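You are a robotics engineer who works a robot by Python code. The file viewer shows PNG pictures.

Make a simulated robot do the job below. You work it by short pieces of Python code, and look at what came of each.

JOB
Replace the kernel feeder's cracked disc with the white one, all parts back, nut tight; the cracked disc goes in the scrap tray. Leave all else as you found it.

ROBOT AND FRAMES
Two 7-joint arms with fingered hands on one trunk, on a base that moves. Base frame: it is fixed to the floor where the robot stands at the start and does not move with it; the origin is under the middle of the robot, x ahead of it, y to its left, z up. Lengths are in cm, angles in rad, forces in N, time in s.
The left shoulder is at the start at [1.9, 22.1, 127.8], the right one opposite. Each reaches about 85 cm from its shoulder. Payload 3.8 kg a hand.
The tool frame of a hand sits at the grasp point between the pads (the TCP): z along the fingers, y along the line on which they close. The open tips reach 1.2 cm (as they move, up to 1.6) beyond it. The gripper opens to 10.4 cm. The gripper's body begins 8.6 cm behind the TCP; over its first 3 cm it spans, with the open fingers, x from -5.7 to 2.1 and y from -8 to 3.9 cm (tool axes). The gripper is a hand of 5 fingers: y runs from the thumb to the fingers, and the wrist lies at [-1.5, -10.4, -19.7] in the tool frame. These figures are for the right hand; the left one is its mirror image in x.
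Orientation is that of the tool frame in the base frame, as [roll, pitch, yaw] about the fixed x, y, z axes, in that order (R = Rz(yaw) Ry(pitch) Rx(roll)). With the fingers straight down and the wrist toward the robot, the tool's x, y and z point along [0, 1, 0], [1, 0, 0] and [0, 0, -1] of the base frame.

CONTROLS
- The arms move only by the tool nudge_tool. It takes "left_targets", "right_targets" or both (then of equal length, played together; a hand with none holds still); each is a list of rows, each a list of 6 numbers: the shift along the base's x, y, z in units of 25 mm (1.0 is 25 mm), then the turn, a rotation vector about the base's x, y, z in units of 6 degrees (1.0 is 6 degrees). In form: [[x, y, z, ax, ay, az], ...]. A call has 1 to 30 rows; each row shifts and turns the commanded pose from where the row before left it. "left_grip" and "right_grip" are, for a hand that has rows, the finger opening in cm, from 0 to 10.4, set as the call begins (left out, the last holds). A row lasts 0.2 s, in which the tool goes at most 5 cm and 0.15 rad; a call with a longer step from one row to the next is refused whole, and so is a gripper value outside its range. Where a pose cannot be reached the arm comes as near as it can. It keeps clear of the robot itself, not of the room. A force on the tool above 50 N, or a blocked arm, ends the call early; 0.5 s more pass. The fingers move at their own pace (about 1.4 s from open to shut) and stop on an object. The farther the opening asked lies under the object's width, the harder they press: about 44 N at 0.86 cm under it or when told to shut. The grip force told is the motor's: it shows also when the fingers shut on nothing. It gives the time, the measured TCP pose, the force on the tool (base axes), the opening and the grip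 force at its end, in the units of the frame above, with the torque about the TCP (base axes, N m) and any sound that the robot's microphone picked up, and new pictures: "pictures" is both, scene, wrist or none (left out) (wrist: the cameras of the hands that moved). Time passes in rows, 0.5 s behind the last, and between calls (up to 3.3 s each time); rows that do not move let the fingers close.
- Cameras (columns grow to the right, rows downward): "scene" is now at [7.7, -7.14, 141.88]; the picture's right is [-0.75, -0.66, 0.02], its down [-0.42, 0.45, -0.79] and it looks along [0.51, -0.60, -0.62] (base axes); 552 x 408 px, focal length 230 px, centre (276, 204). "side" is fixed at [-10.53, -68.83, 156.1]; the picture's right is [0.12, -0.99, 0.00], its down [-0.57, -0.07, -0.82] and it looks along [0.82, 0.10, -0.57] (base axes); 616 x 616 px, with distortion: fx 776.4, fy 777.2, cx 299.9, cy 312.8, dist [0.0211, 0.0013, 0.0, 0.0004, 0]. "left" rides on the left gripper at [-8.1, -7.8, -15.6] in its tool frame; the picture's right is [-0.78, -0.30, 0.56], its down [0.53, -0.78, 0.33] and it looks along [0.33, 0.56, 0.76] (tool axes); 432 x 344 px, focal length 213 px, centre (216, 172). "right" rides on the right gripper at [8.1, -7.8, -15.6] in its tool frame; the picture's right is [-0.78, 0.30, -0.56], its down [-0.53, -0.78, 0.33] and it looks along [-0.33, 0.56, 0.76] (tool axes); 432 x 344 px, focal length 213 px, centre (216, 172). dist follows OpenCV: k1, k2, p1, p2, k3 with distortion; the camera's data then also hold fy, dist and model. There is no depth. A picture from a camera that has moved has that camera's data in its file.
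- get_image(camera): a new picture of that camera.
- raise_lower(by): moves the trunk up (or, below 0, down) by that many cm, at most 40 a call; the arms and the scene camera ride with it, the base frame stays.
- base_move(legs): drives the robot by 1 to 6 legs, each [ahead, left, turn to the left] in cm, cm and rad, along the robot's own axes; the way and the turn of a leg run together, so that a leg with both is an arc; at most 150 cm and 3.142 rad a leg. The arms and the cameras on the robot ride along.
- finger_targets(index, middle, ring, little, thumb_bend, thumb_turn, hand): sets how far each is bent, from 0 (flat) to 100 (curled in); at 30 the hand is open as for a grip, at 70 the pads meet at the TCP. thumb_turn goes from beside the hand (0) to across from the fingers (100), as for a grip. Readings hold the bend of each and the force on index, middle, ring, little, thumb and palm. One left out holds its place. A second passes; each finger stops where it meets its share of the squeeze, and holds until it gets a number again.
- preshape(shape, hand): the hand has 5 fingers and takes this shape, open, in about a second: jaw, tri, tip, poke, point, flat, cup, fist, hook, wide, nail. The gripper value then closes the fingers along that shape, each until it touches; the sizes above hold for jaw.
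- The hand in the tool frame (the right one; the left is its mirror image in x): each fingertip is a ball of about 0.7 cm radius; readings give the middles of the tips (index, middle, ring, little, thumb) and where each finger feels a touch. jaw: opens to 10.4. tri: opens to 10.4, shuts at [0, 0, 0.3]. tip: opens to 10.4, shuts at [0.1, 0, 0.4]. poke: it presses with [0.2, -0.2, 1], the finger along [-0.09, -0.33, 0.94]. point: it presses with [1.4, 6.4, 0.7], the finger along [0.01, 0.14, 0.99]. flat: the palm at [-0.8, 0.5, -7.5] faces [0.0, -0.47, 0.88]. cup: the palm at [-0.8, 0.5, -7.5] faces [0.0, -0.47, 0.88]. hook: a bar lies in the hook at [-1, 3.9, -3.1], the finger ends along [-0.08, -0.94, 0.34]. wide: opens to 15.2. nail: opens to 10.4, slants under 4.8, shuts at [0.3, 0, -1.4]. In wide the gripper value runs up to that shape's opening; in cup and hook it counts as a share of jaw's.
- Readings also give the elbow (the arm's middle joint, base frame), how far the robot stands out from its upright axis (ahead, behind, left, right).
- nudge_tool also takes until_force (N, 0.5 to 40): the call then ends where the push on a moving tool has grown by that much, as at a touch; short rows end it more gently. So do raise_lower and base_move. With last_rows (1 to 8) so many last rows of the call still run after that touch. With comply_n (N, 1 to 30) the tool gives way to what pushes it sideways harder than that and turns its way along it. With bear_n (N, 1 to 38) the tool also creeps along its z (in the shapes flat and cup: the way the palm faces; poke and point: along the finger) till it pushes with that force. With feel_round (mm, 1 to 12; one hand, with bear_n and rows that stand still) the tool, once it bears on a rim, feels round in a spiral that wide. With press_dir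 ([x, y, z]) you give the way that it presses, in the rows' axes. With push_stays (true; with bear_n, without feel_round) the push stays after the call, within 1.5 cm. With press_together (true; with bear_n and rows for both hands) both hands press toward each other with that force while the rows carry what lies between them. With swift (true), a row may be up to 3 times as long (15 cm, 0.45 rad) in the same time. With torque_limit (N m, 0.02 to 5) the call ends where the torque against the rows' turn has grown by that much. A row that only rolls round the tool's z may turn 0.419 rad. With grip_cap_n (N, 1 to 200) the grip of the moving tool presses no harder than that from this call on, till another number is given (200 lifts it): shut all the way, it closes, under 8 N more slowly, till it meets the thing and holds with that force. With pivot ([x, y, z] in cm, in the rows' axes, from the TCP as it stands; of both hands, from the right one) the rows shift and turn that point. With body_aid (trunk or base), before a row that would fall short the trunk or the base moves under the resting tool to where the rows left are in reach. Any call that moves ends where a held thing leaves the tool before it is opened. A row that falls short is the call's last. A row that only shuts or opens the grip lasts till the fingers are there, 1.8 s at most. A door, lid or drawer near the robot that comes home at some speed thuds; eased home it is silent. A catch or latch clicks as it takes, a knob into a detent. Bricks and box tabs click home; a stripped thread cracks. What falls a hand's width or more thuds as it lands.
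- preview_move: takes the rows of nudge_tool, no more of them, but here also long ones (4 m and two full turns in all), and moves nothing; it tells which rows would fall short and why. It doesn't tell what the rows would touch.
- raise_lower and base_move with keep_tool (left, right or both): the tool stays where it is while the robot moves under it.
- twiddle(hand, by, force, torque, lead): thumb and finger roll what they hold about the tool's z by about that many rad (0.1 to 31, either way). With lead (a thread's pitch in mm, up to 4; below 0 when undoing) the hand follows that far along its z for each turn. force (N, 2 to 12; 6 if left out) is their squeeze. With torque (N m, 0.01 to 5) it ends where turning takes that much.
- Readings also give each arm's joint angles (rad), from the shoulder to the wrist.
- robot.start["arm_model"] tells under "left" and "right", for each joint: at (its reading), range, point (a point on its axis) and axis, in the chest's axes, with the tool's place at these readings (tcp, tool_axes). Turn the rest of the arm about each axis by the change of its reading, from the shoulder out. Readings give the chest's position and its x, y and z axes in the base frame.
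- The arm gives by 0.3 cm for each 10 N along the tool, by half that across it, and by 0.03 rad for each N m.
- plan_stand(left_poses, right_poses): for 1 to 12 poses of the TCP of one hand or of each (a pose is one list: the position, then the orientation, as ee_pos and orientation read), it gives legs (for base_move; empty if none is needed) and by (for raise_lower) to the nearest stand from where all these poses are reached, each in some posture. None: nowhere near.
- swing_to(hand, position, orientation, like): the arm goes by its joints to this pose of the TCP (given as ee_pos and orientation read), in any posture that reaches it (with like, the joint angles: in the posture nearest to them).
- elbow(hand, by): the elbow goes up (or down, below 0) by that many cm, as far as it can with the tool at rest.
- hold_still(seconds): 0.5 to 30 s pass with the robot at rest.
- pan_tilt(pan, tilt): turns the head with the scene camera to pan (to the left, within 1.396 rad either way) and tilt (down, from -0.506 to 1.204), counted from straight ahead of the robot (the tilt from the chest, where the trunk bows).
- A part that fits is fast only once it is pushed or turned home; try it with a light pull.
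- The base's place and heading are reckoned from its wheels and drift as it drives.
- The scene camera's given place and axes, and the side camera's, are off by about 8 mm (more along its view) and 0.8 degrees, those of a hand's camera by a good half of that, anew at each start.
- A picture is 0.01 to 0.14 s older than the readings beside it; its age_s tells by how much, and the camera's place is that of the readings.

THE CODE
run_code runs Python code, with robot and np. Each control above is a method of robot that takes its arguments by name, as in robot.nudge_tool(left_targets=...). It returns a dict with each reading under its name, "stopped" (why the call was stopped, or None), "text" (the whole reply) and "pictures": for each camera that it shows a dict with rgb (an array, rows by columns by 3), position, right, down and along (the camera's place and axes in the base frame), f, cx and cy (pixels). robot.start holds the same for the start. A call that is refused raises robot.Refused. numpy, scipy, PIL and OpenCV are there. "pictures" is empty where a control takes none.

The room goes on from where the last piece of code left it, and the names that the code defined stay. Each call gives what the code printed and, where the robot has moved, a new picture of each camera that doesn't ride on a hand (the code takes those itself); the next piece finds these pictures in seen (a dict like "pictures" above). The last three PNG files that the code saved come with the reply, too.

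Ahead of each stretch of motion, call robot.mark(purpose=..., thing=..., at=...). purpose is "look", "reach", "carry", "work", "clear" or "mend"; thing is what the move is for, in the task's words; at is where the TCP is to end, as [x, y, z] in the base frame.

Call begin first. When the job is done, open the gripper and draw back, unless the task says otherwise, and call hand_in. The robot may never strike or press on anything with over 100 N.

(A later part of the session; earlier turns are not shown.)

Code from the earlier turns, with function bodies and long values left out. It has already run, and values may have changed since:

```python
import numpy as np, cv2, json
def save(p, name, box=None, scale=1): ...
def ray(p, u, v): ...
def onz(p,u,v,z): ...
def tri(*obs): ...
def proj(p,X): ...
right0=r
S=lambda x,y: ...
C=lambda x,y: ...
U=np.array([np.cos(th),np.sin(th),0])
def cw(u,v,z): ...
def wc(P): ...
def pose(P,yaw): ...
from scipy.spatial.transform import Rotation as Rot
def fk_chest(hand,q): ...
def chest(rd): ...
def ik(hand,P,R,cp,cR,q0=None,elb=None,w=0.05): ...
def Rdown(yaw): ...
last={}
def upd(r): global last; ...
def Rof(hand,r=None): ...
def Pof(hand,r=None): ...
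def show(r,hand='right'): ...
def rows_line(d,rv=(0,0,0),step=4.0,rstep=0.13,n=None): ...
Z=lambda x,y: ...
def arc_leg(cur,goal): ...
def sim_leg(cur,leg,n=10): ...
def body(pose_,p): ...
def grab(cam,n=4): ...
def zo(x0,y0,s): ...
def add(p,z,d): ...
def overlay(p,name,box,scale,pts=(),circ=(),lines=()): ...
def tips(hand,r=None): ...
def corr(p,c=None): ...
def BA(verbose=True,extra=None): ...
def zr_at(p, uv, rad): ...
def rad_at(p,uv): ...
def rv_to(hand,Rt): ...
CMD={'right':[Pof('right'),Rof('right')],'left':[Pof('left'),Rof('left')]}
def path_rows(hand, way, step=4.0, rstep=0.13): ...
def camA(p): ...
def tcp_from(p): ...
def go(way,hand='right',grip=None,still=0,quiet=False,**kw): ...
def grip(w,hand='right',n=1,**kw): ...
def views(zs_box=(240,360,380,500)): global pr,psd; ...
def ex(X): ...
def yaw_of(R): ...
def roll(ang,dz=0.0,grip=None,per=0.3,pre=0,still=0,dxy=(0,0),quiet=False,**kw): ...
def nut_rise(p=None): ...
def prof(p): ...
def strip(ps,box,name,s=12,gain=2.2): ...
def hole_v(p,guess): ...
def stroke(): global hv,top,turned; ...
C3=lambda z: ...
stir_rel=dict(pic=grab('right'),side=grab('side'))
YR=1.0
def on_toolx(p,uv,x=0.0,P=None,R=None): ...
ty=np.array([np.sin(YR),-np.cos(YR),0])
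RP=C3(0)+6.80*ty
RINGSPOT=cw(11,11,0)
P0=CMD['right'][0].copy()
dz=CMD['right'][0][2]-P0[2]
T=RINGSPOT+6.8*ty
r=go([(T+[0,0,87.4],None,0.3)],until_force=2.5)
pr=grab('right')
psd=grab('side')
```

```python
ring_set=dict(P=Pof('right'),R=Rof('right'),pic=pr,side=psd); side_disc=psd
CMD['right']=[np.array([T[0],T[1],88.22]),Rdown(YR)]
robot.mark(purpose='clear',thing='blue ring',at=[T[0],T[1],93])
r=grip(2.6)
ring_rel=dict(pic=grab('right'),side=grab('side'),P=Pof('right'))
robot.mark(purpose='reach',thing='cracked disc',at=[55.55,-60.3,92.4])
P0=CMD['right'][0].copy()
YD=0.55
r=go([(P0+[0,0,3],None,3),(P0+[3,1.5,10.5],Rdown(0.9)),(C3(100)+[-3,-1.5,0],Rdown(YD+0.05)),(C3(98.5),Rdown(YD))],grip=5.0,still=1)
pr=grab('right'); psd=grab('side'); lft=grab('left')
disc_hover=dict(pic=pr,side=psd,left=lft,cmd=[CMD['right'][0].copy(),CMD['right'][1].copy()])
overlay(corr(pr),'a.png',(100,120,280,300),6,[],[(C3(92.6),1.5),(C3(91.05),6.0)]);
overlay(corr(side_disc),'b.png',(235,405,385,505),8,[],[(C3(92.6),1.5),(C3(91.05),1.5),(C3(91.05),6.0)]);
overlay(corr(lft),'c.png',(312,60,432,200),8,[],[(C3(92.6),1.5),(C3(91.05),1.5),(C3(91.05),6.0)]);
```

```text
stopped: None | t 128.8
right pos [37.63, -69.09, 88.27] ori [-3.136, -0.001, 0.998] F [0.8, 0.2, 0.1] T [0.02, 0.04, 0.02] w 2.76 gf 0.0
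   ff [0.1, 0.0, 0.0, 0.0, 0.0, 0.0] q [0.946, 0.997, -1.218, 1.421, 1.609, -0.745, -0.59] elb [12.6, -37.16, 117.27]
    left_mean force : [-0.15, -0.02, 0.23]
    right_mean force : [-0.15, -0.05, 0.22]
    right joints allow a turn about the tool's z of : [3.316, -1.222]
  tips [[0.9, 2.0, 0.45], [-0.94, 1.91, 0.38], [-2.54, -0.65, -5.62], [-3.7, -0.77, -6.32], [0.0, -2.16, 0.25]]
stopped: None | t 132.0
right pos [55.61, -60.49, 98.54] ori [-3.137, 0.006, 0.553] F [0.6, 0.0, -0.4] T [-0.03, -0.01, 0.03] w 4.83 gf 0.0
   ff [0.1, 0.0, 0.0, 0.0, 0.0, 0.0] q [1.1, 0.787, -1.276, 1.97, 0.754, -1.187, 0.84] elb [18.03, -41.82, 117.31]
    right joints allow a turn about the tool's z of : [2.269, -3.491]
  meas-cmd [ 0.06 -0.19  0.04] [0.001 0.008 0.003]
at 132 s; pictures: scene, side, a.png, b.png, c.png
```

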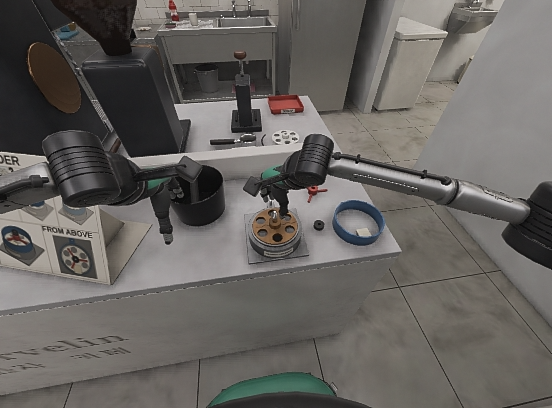

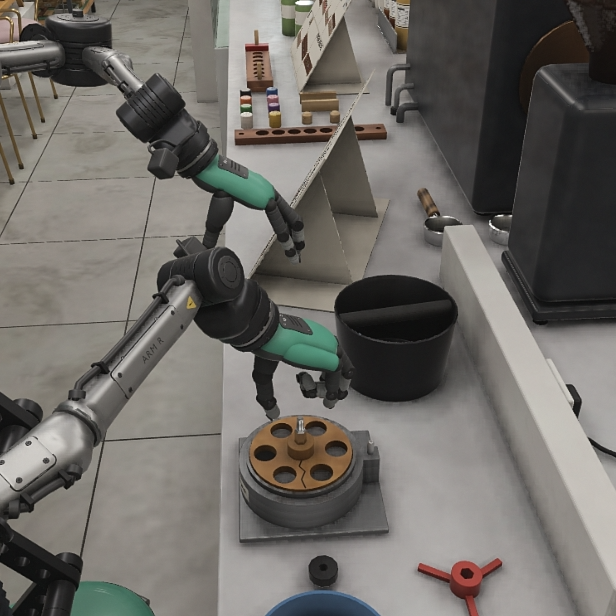

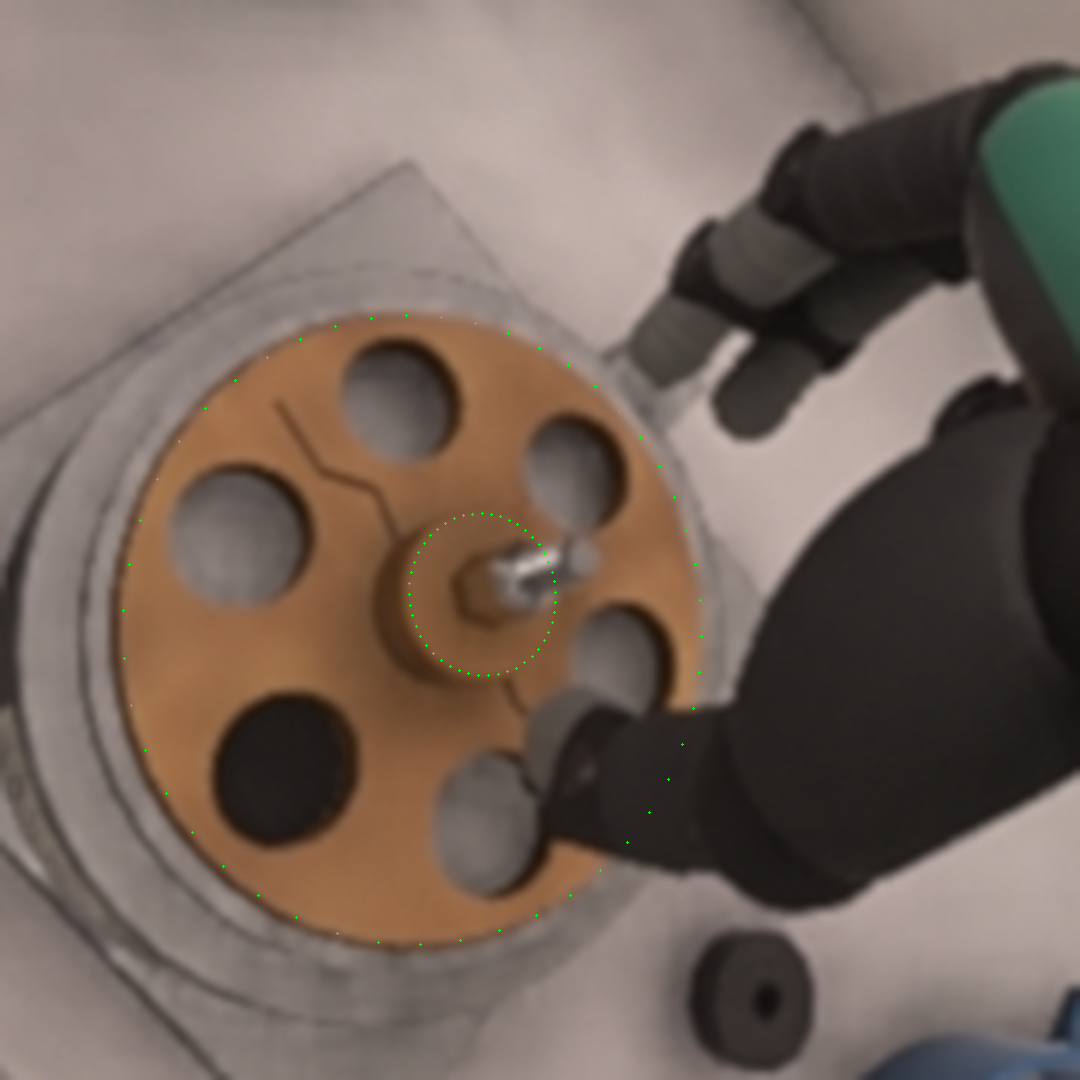

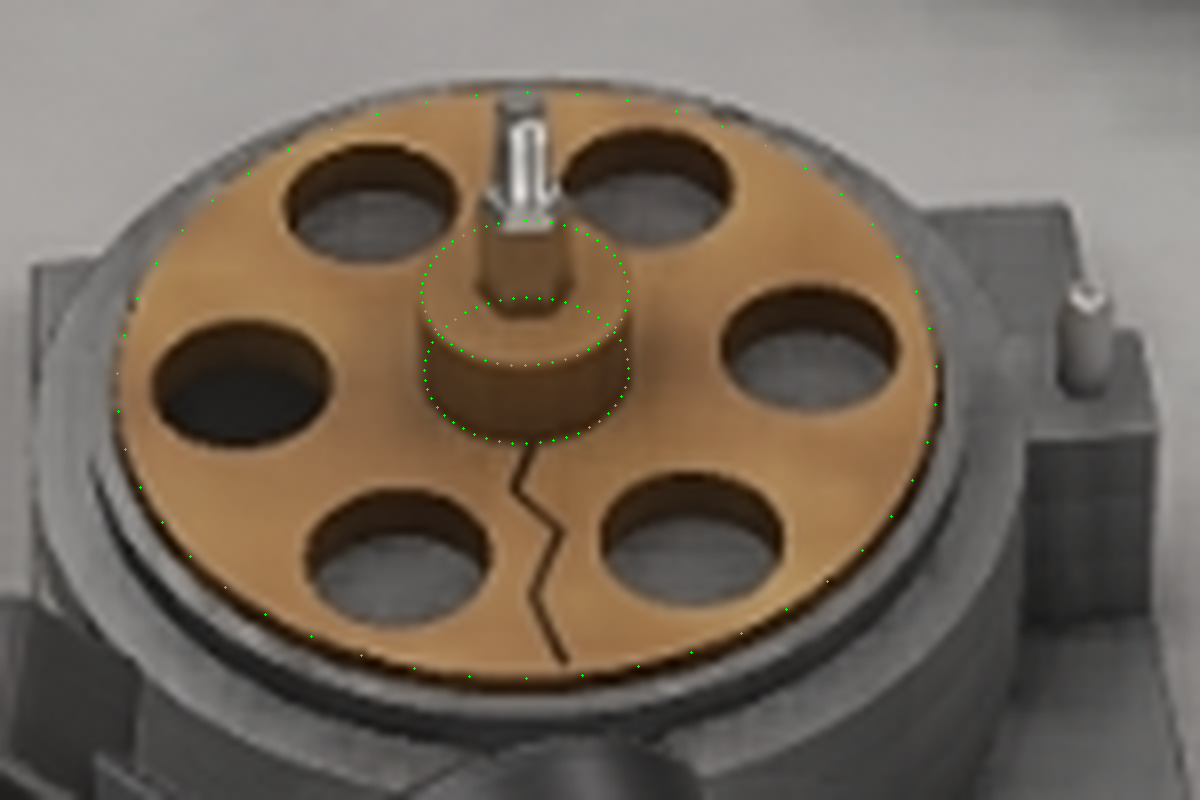

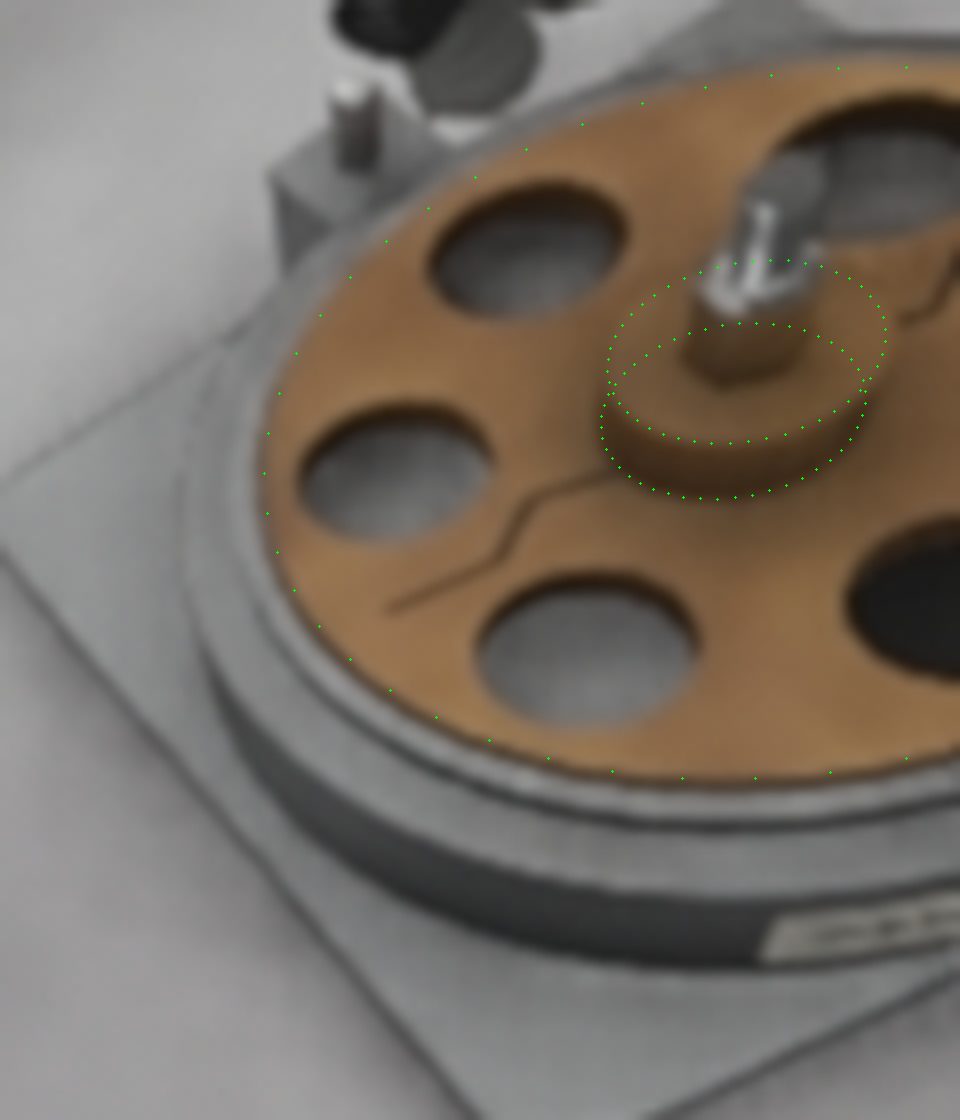

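```python
r=go([(C3(92.45),None,1.5)],until_force=5)
if not r['stopped']:
    disc_pre=dict(pic=grab('right'),side=grab('side'))
    r=grip(0,n=1,grip_cap_n=25)
    pr=grab('right'); psd=grab('side')
    disc_grasp=dict(pic=pr,side=psd,cmd=[CMD['right'][0].copy(),CMD['right'][1].copy()],r=r)
    overlay(corr(pr),'a.png',(100,110,280,290),6);
    robot.mark(purpose='carry',thing='cracked disc',at=list(cw(16,92,89).round(1)))
    r=go([(C3(94),None,0.4),(C3(100.3),None,0.9)],until_force=8,still=2)
    pr=grab('right'); psd=grab('side')
    disc_up=dict(pic=pr,side=psd,cmd=[CMD['right'][0].copy(),CMD['right'][1].copy()],r=r,left=grab('left'))
    overlay(corr(pr),'b.png',(100,110,280,290),6);
    overlay(corr(psd),'c.png',(220,350,400,550),6);
```

```text
stopped: None | t 135.4
right pos [55.55, -60.14, 92.37] ori [-3.137, 0.006, 0.553] F [0.2, -0.4, -0.1] T [-0.01, -0.01, 0.01] w 4.83 gf 0.1
   ff [0.0, 0.1, 0.0, 0.0, 0.1, 0.0] q [0.998, 0.764, -1.335, 1.897, 0.625, -1.072, 0.871] elb [18.28, -40.26, 115.4]
    right joints allow a turn about the tool's z of : [2.443, -3.316]
  meas-cmd [ 0.    0.16 -0.08] [0.001 0.008 0.003]
stopped: None | t 137.4
right pos [55.57, -60.23, 92.42] ori [-3.138, 0.006, 0.555] F [0.1, -1.4, -0.1] T [-0.01, -0.01, 0.0] w 2.29 gf 24.5
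   ff [12.7, 11.2, 0.0, 0.0, 20.7, 0.0] q [0.998, 0.766, -1.335, 1.895, 0.625, -1.068, 0.869] elb [17.8, -40.28, 115.21]
    left_mean force : [0.14, 0.09, -0.09]
    right_mean force : [0.64, -0.47, 0.04]
    right_touch : [[0.7, 1.56, 0.37], [-0.7, 1.57, 0.26], None, None, [0.13, -1.48, 0.18]]
    right joints allow a turn about the tool's z of : [2.443, -3.316]
  tips [[0.95, 1.89, 0.4], [-0.96, 1.98, 0.3], [-2.48, -0.71, -6.09], [-3.63, -0.71, -6.52], [0.04, -1.89, 0.2]]
stopped: None | t 141.3
right pos [55.63, -60.39, 100.31] ori [-3.137, 0.006, 0.553] F [0.1, -0.3, -1.4] T [0.01, -0.01, -0.01] w 2.22 gf 25.0
   ff [12.7, 11.9, 0.0, 0.1, 21.9, 0.1] q [1.127, 0.791, -1.267, 1.986, 0.784, -1.211, 0.838] elb [17.67, -41.62, 117.98]
    left_mean force : [-0.14, -0.03, -0.21]
    right_mean force : [0.2, -0.15, -1.66]
    right_touch : [[0.57, 1.53, 0.43], [-0.69, 1.62, 0.27], None, None, [0.09, -1.37, 0.27]]
    right joints allow a turn about the tool's z of : [2.269, -3.491]
  meas-cmd [ 0.08 -0.09  0.01] [0.001 0.008 0.003]
at 141 s; pictures: scene, side, a.png, b.png, c.png
```

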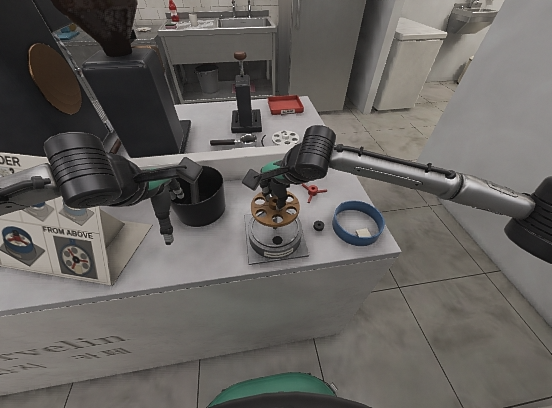

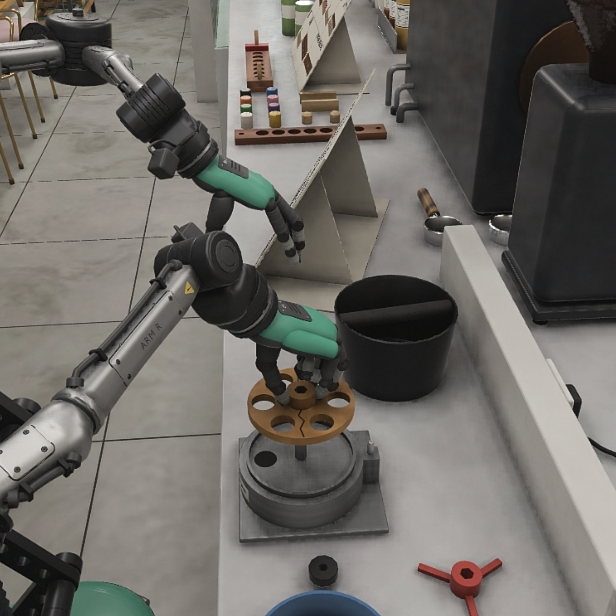

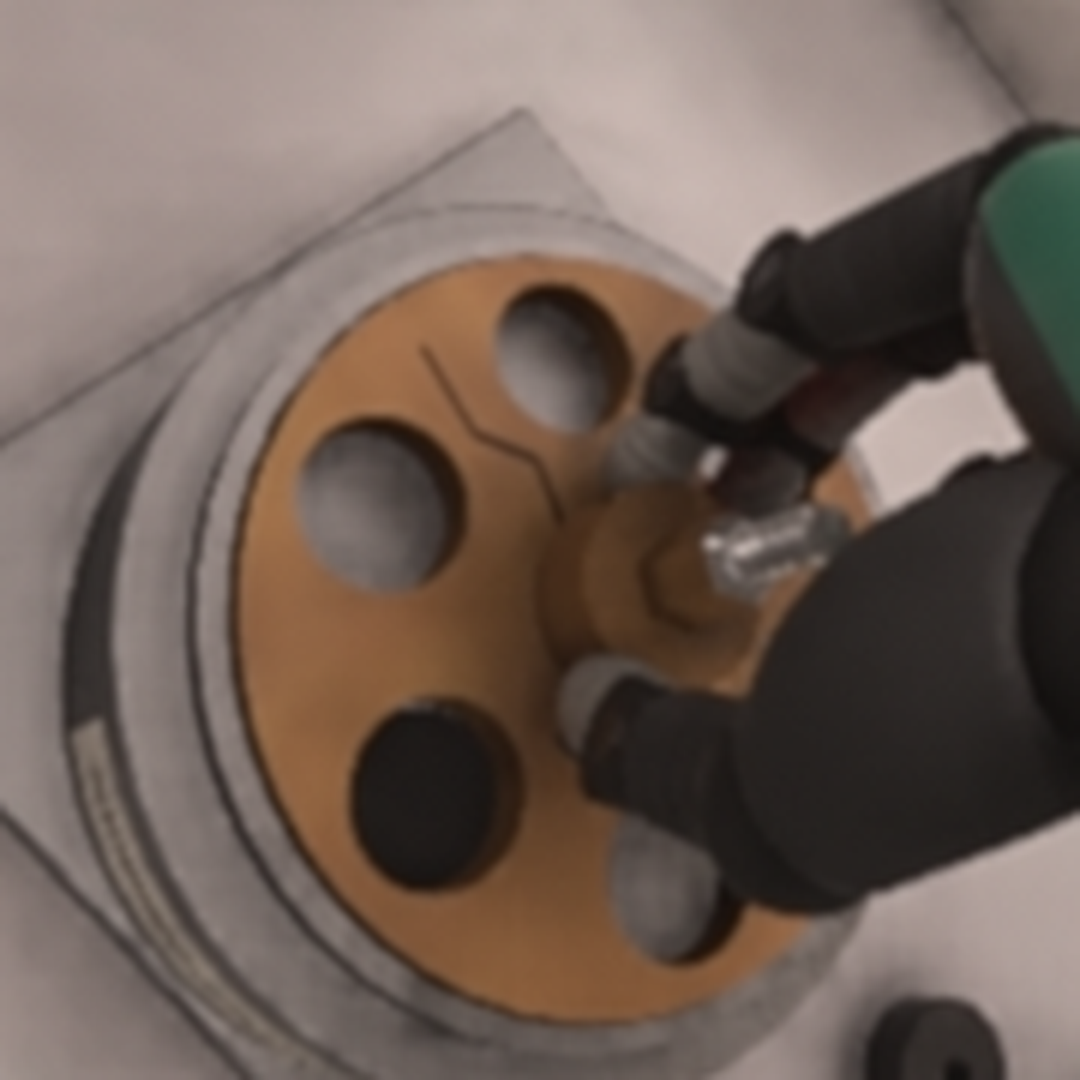

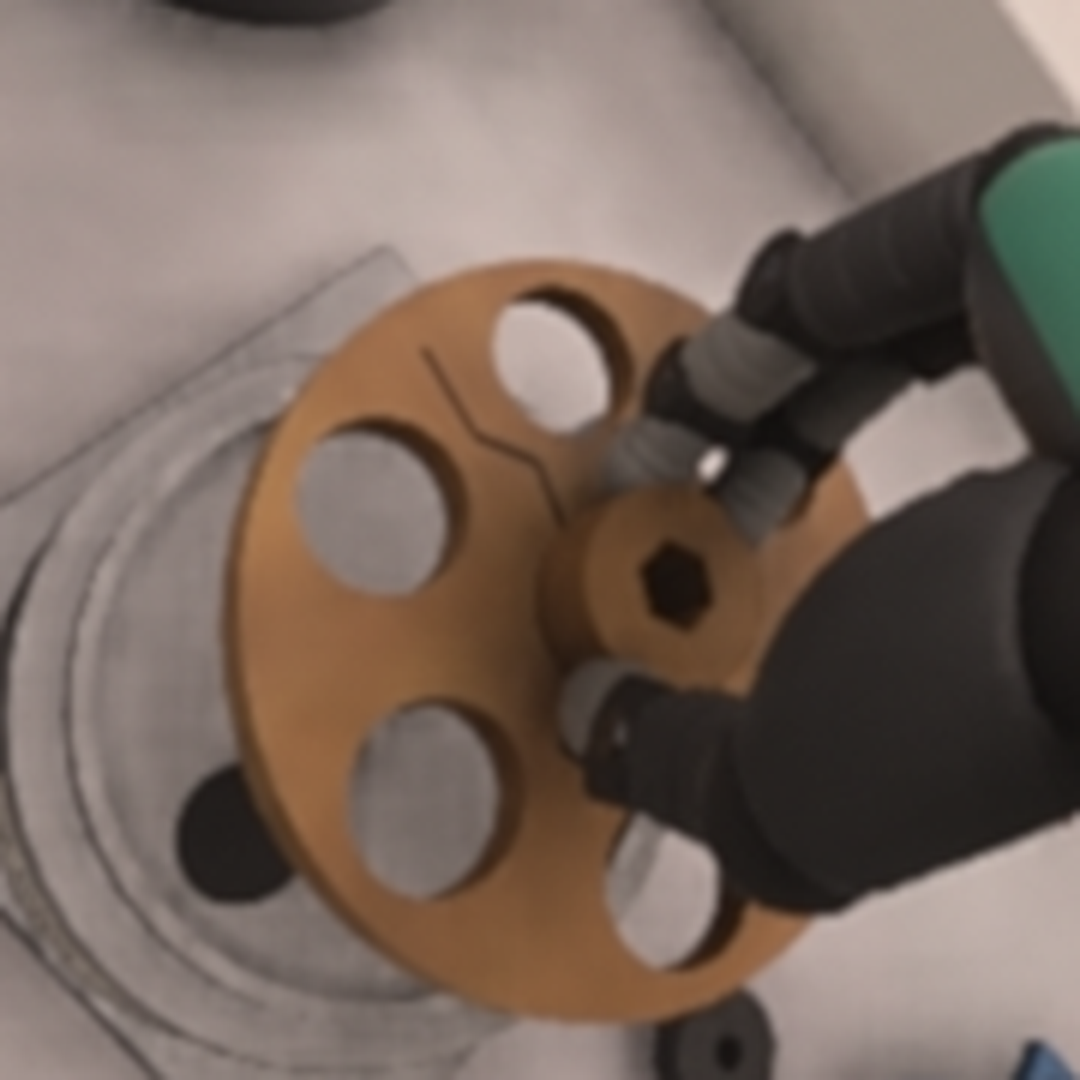

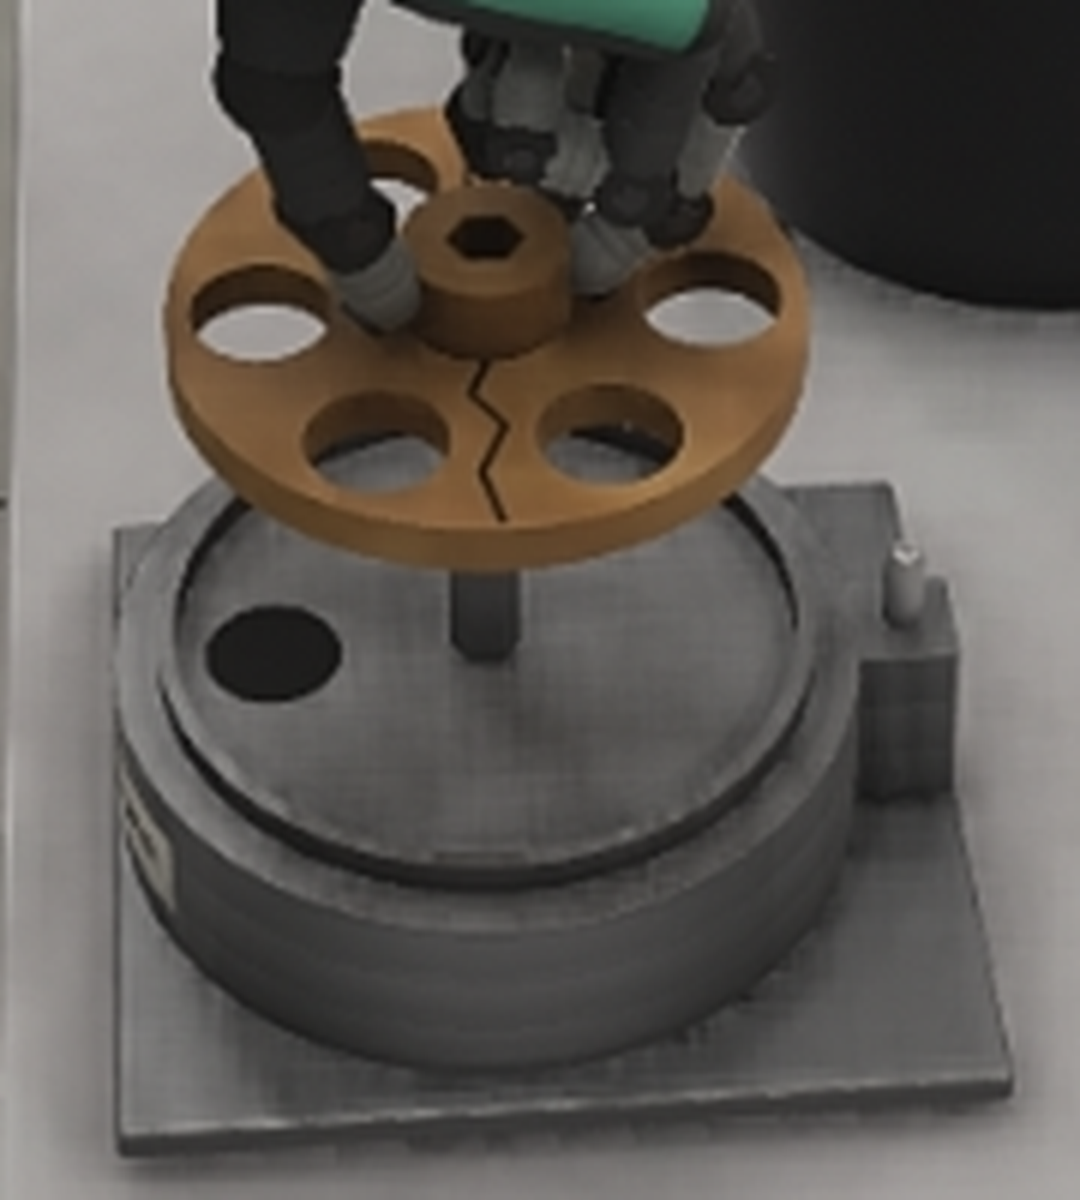

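```python
front_pose=list(last['robot x, y, heading']); print(front_pose)
scene_front=grab('scene')
r=upd(robot.pan_tilt(pan=-0.95,tilt=0.65)); sc=grab('scene',2)
save(sc,'scene_full.png',None,2.5)
print(last['stands out'])
```

```text
[53.43, -11.65, -1.371]
[54.2, 39.1, 51.8, 47.9]
at 143 s; pictures: scene, side, scene_full.png
```

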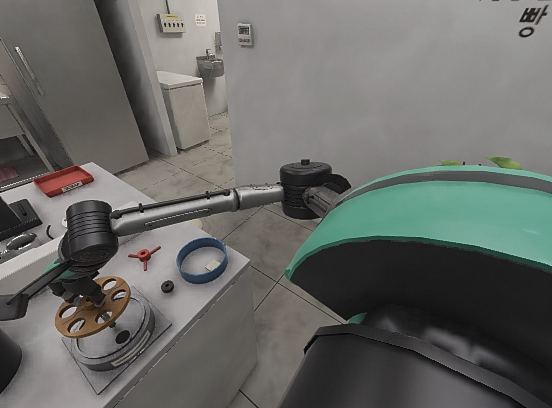

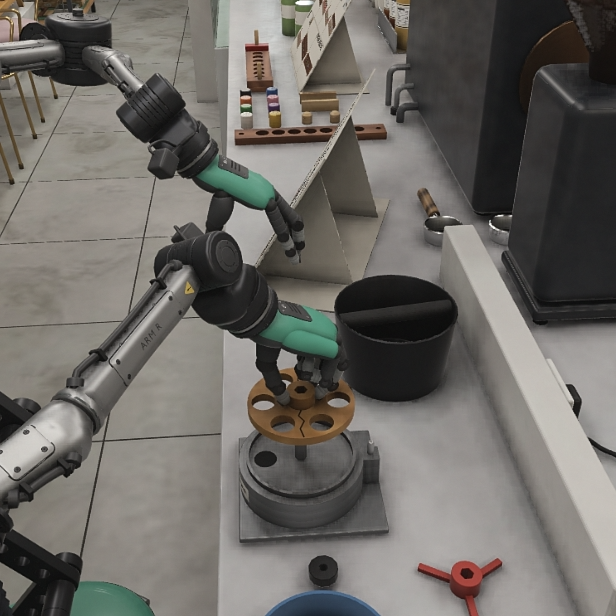

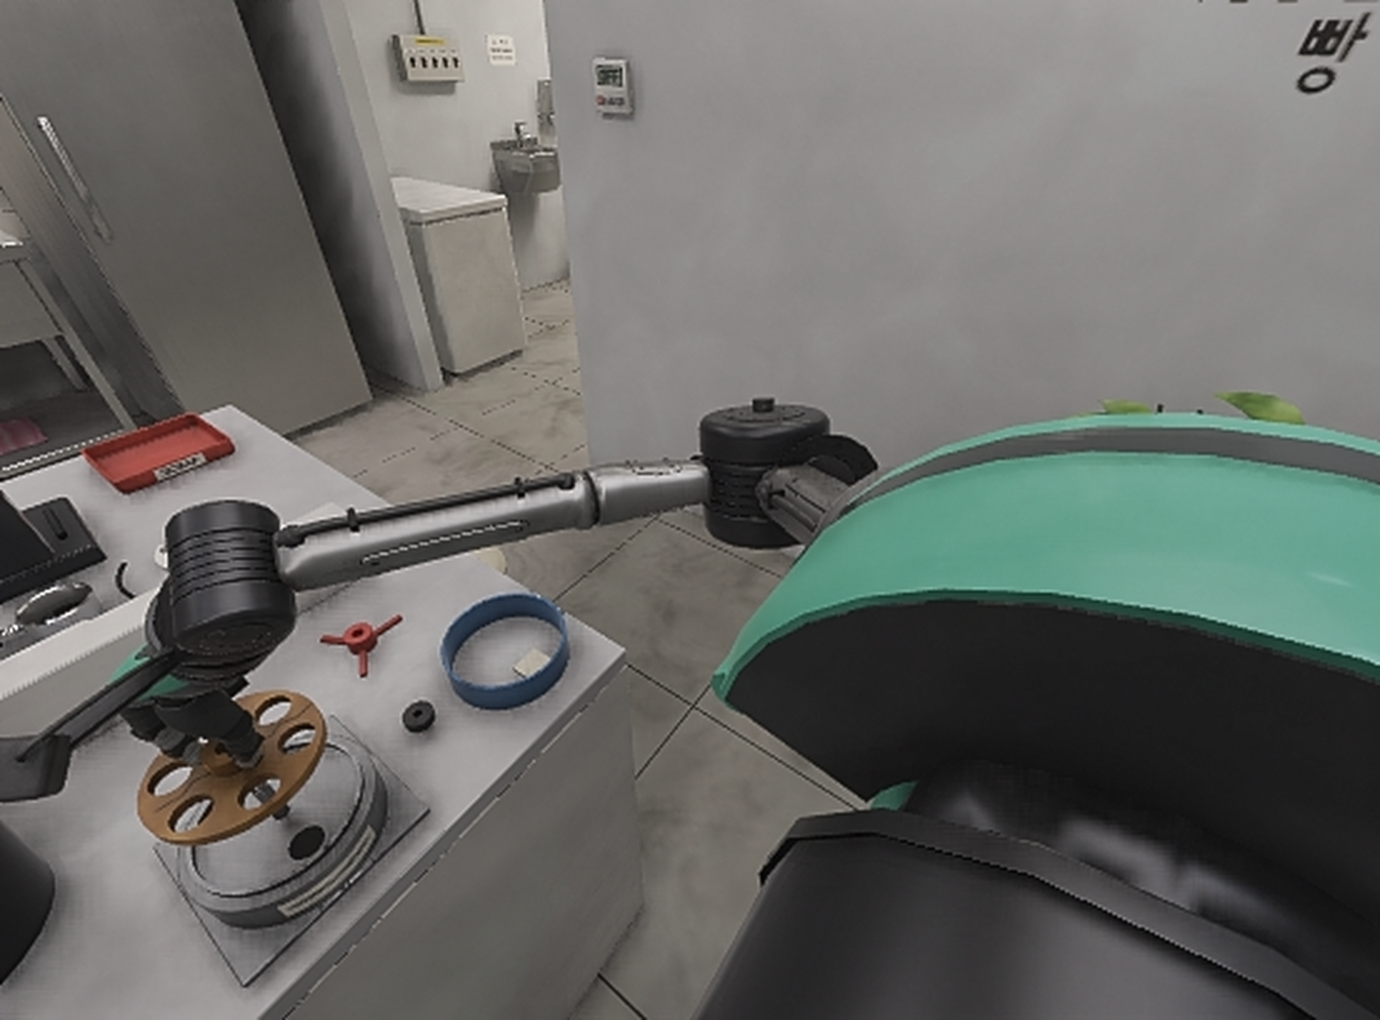

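```python
scb=corr(sc)
for z in (0,20,30,45,60,70,80): print(z,'beige',wc(onz(scb,503/2.5,560/2.5,z)).round(0), 'r0', wc(onz(right0,556/2,683/2,z)).round(0), wc(onz(right0,438/2,675/2,z)).round(0),'| plant',wc(onz(scb,1103/2.5,402/2.5,z)).round(0),wc(onz(scb,1260/2.5,400/2.5,z)).round(0))
X,res=tri((scb,495/2.5,555/2.5),(right0,558/2,684/2)); print(wc(X),res)
save(sc,'a.png',(160,190,240,250),12)
save(scene_front,'b.png',(300,130,440,290),7)
for nm,p in (('stir',stir_rel['pic']),('ring',ring_rel['pic'])):
    save(p,nm+'.png',None,2.5) if nm=='ring' else None
```

```text
0 beige [-50. 109.   0.] r0 [-15. 115.   0.] [-15.  68.   0.] | plant [-335.  -47.    0.] [-397. -118.    0.]
20 beige [-39.  89.  20.] r0 [-12.  92.  20.] [-12.  53.  20.] | plant [-283.  -45.   20.] [-336. -106.   20.]
30 beige [-33.  79.  30.] r0 [-10.  81.  30.] [-10.  46.  30.] | plant [-257.  -44.   30.] [-306. -100.   30.]
45 beige [-24.  65.  45.] r0 [-8. 64. 45.] [-8. 35. 45.] | plant [-218.  -42.   45.] [-261.  -91.   45.]
60 beige [-15.  50.  60.] r0 [-5. 47. 60.] [-5. 24. 60.] | plant [-179.  -40.   60.] [-215.  -81.   60.]
70 beige [-9. 40. 70.] r0 [-3. 36. 70.] [-3. 16. 70.] | plant [-153.  -39.   70.] [-185.  -75.   70.]
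80 beige [-3. 30. 80.] r0 [-1. 25. 80.] [-1.  9. 80.] | plant [-127.  -38.   80.] [-155.  -69.   80.]
[-2.59031101 30.75676505 78.09899807] [2.41, 2.41]
at 143 s; pictures: a.png, b.png, ring.png
```

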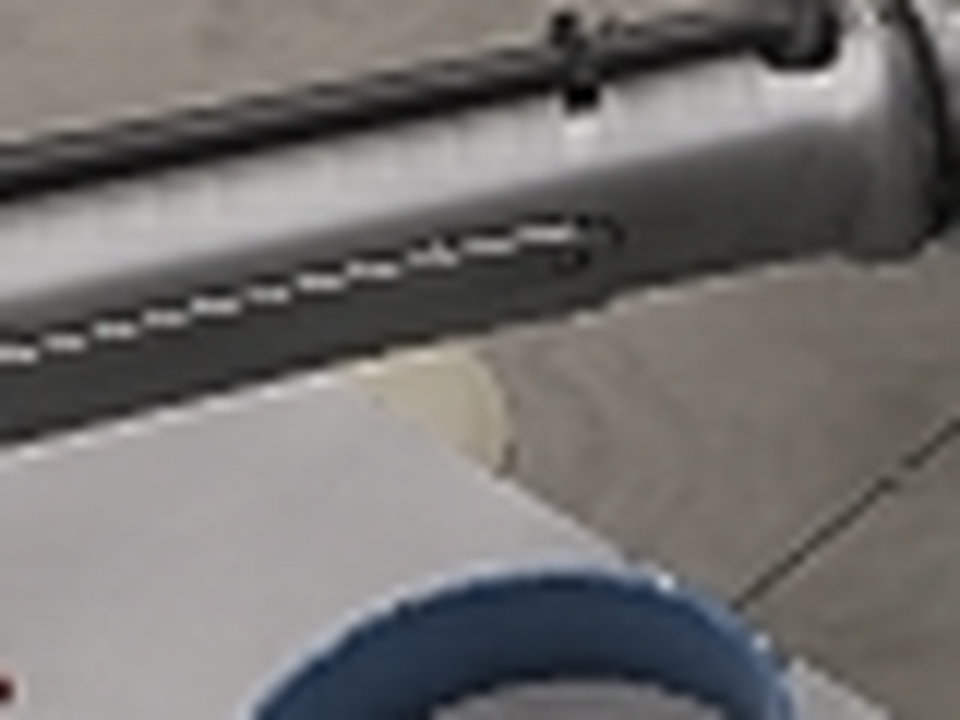

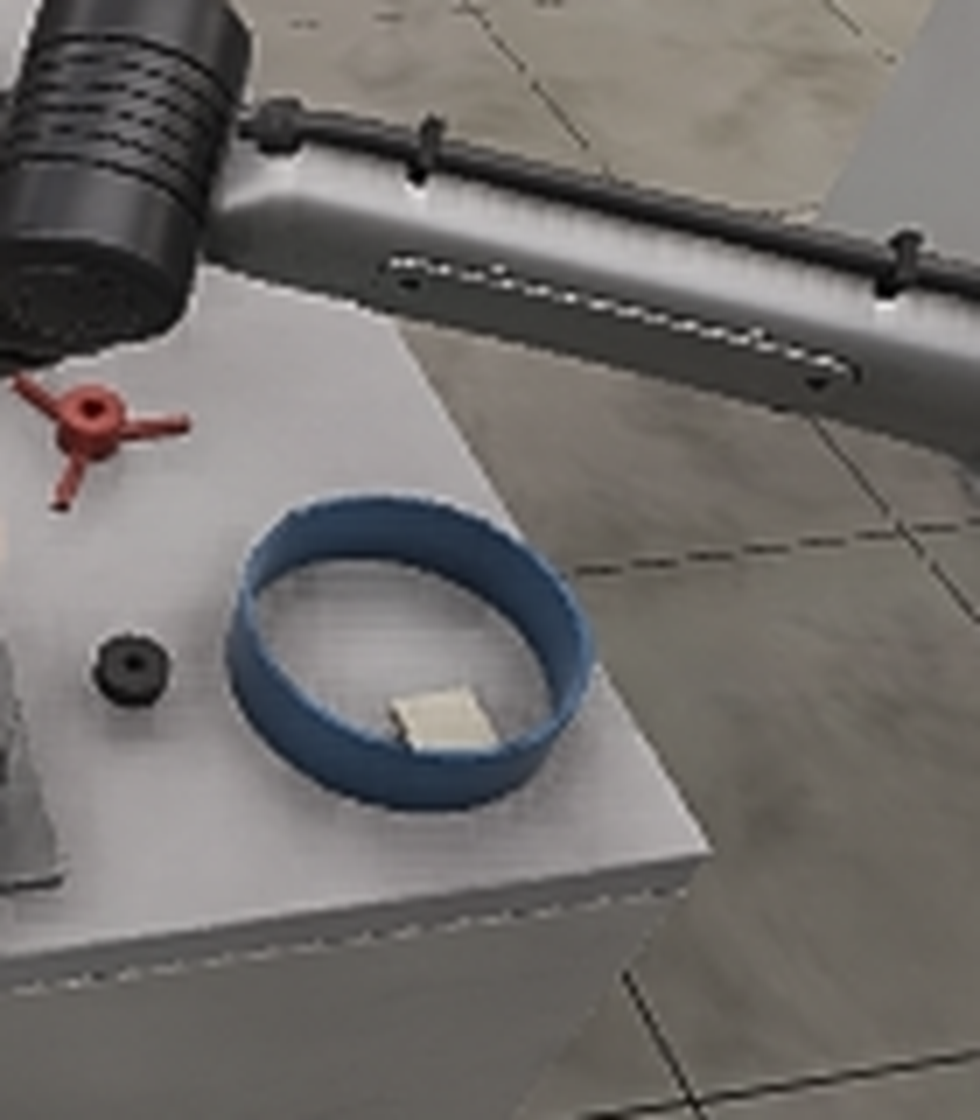

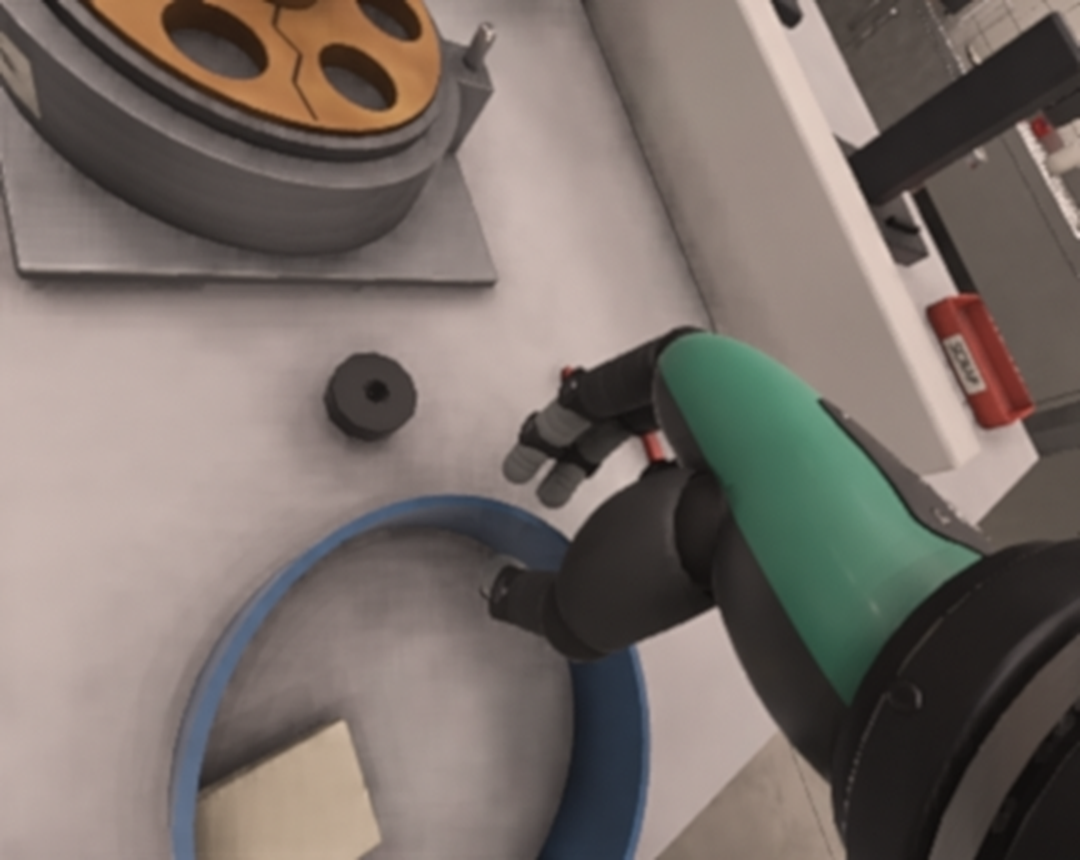

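```python
def carry_cmd(old,new):
    # move the book-kept commanded poses with the base
    dth=new[2]-old[2]; Rz=Rot.from_rotvec([0,0,dth]).as_matrix()
    for h in CMD:
        P,R=CMD[h]; CMD[h]=[Rz@(P-np.array([old[0],old[1],0]))+np.array([new[0],new[1],0]),Rz@R]
def drive(goals,**kw):
    old=list(last['robot x, y, heading']); cur=old; legs=[]
    for (u,v,h) in goals:
        g=cw(u,v,0); nx=(g[0],g[1],h); legs.append(arc_leg(cur,nx)); cur=nx
    print('legs',np.round(legs,2).tolist())
    r=upd(robot.base_move(legs=legs,**kw)); new=r['robot x, y, heading']; carry_cmd(old,new)
    show(r); print('base',new,wc([new[0],new[1],0]).round(1),'cmd err',(Pof('right')-CMD['right'][0]).round(2))
    return r
CMD['left']=[np.array([75.58,-51.22,105.05]),Rdown(0.197)]
robot.mark(purpose='carry',thing='cracked disc',at=list(cw(16,92,89).round(1)))
r=drive([(-18,-41,-1.371)])
r=upd(robot.pan_tilt(pan=0.1,tilt=0.8)); sc=grab('scene',2); scene5=sc
save(sc,'scene_full.png',None,2.5)
lft=grab('left',2); save(lft,'left.png',None,2.5)
```

```text
legs [[-4.26, -59.74, 0.0]]
stopped: None | t 146.9
right pos [-3.4, -68.22, 100.2] ori [-3.136, 0.005, 0.559] F [-0.2, -0.1, -0.7] T [-0.02, -0.02, 0.01] w 2.22 gf 24.3
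   ff [10.6, 11.7, 0.0, 0.0, 22.2, 0.0] q [1.127, 0.791, -1.267, 1.986, 0.784, -1.211, 0.838] elb [-41.46, -49.99, 118.18]
    right_touch : [[0.79, 1.54, 0.36], [-0.81, 1.63, 0.32], None, None, [0.06, -1.39, 0.16]]
base [-6.02, -19.41, -1.365] [-18.1 -40.9   0. ] cmd err [ 0.2  -0.17 -0.1 ]
at 149 s; pictures: scene, side, scene_full.png, left.png
```

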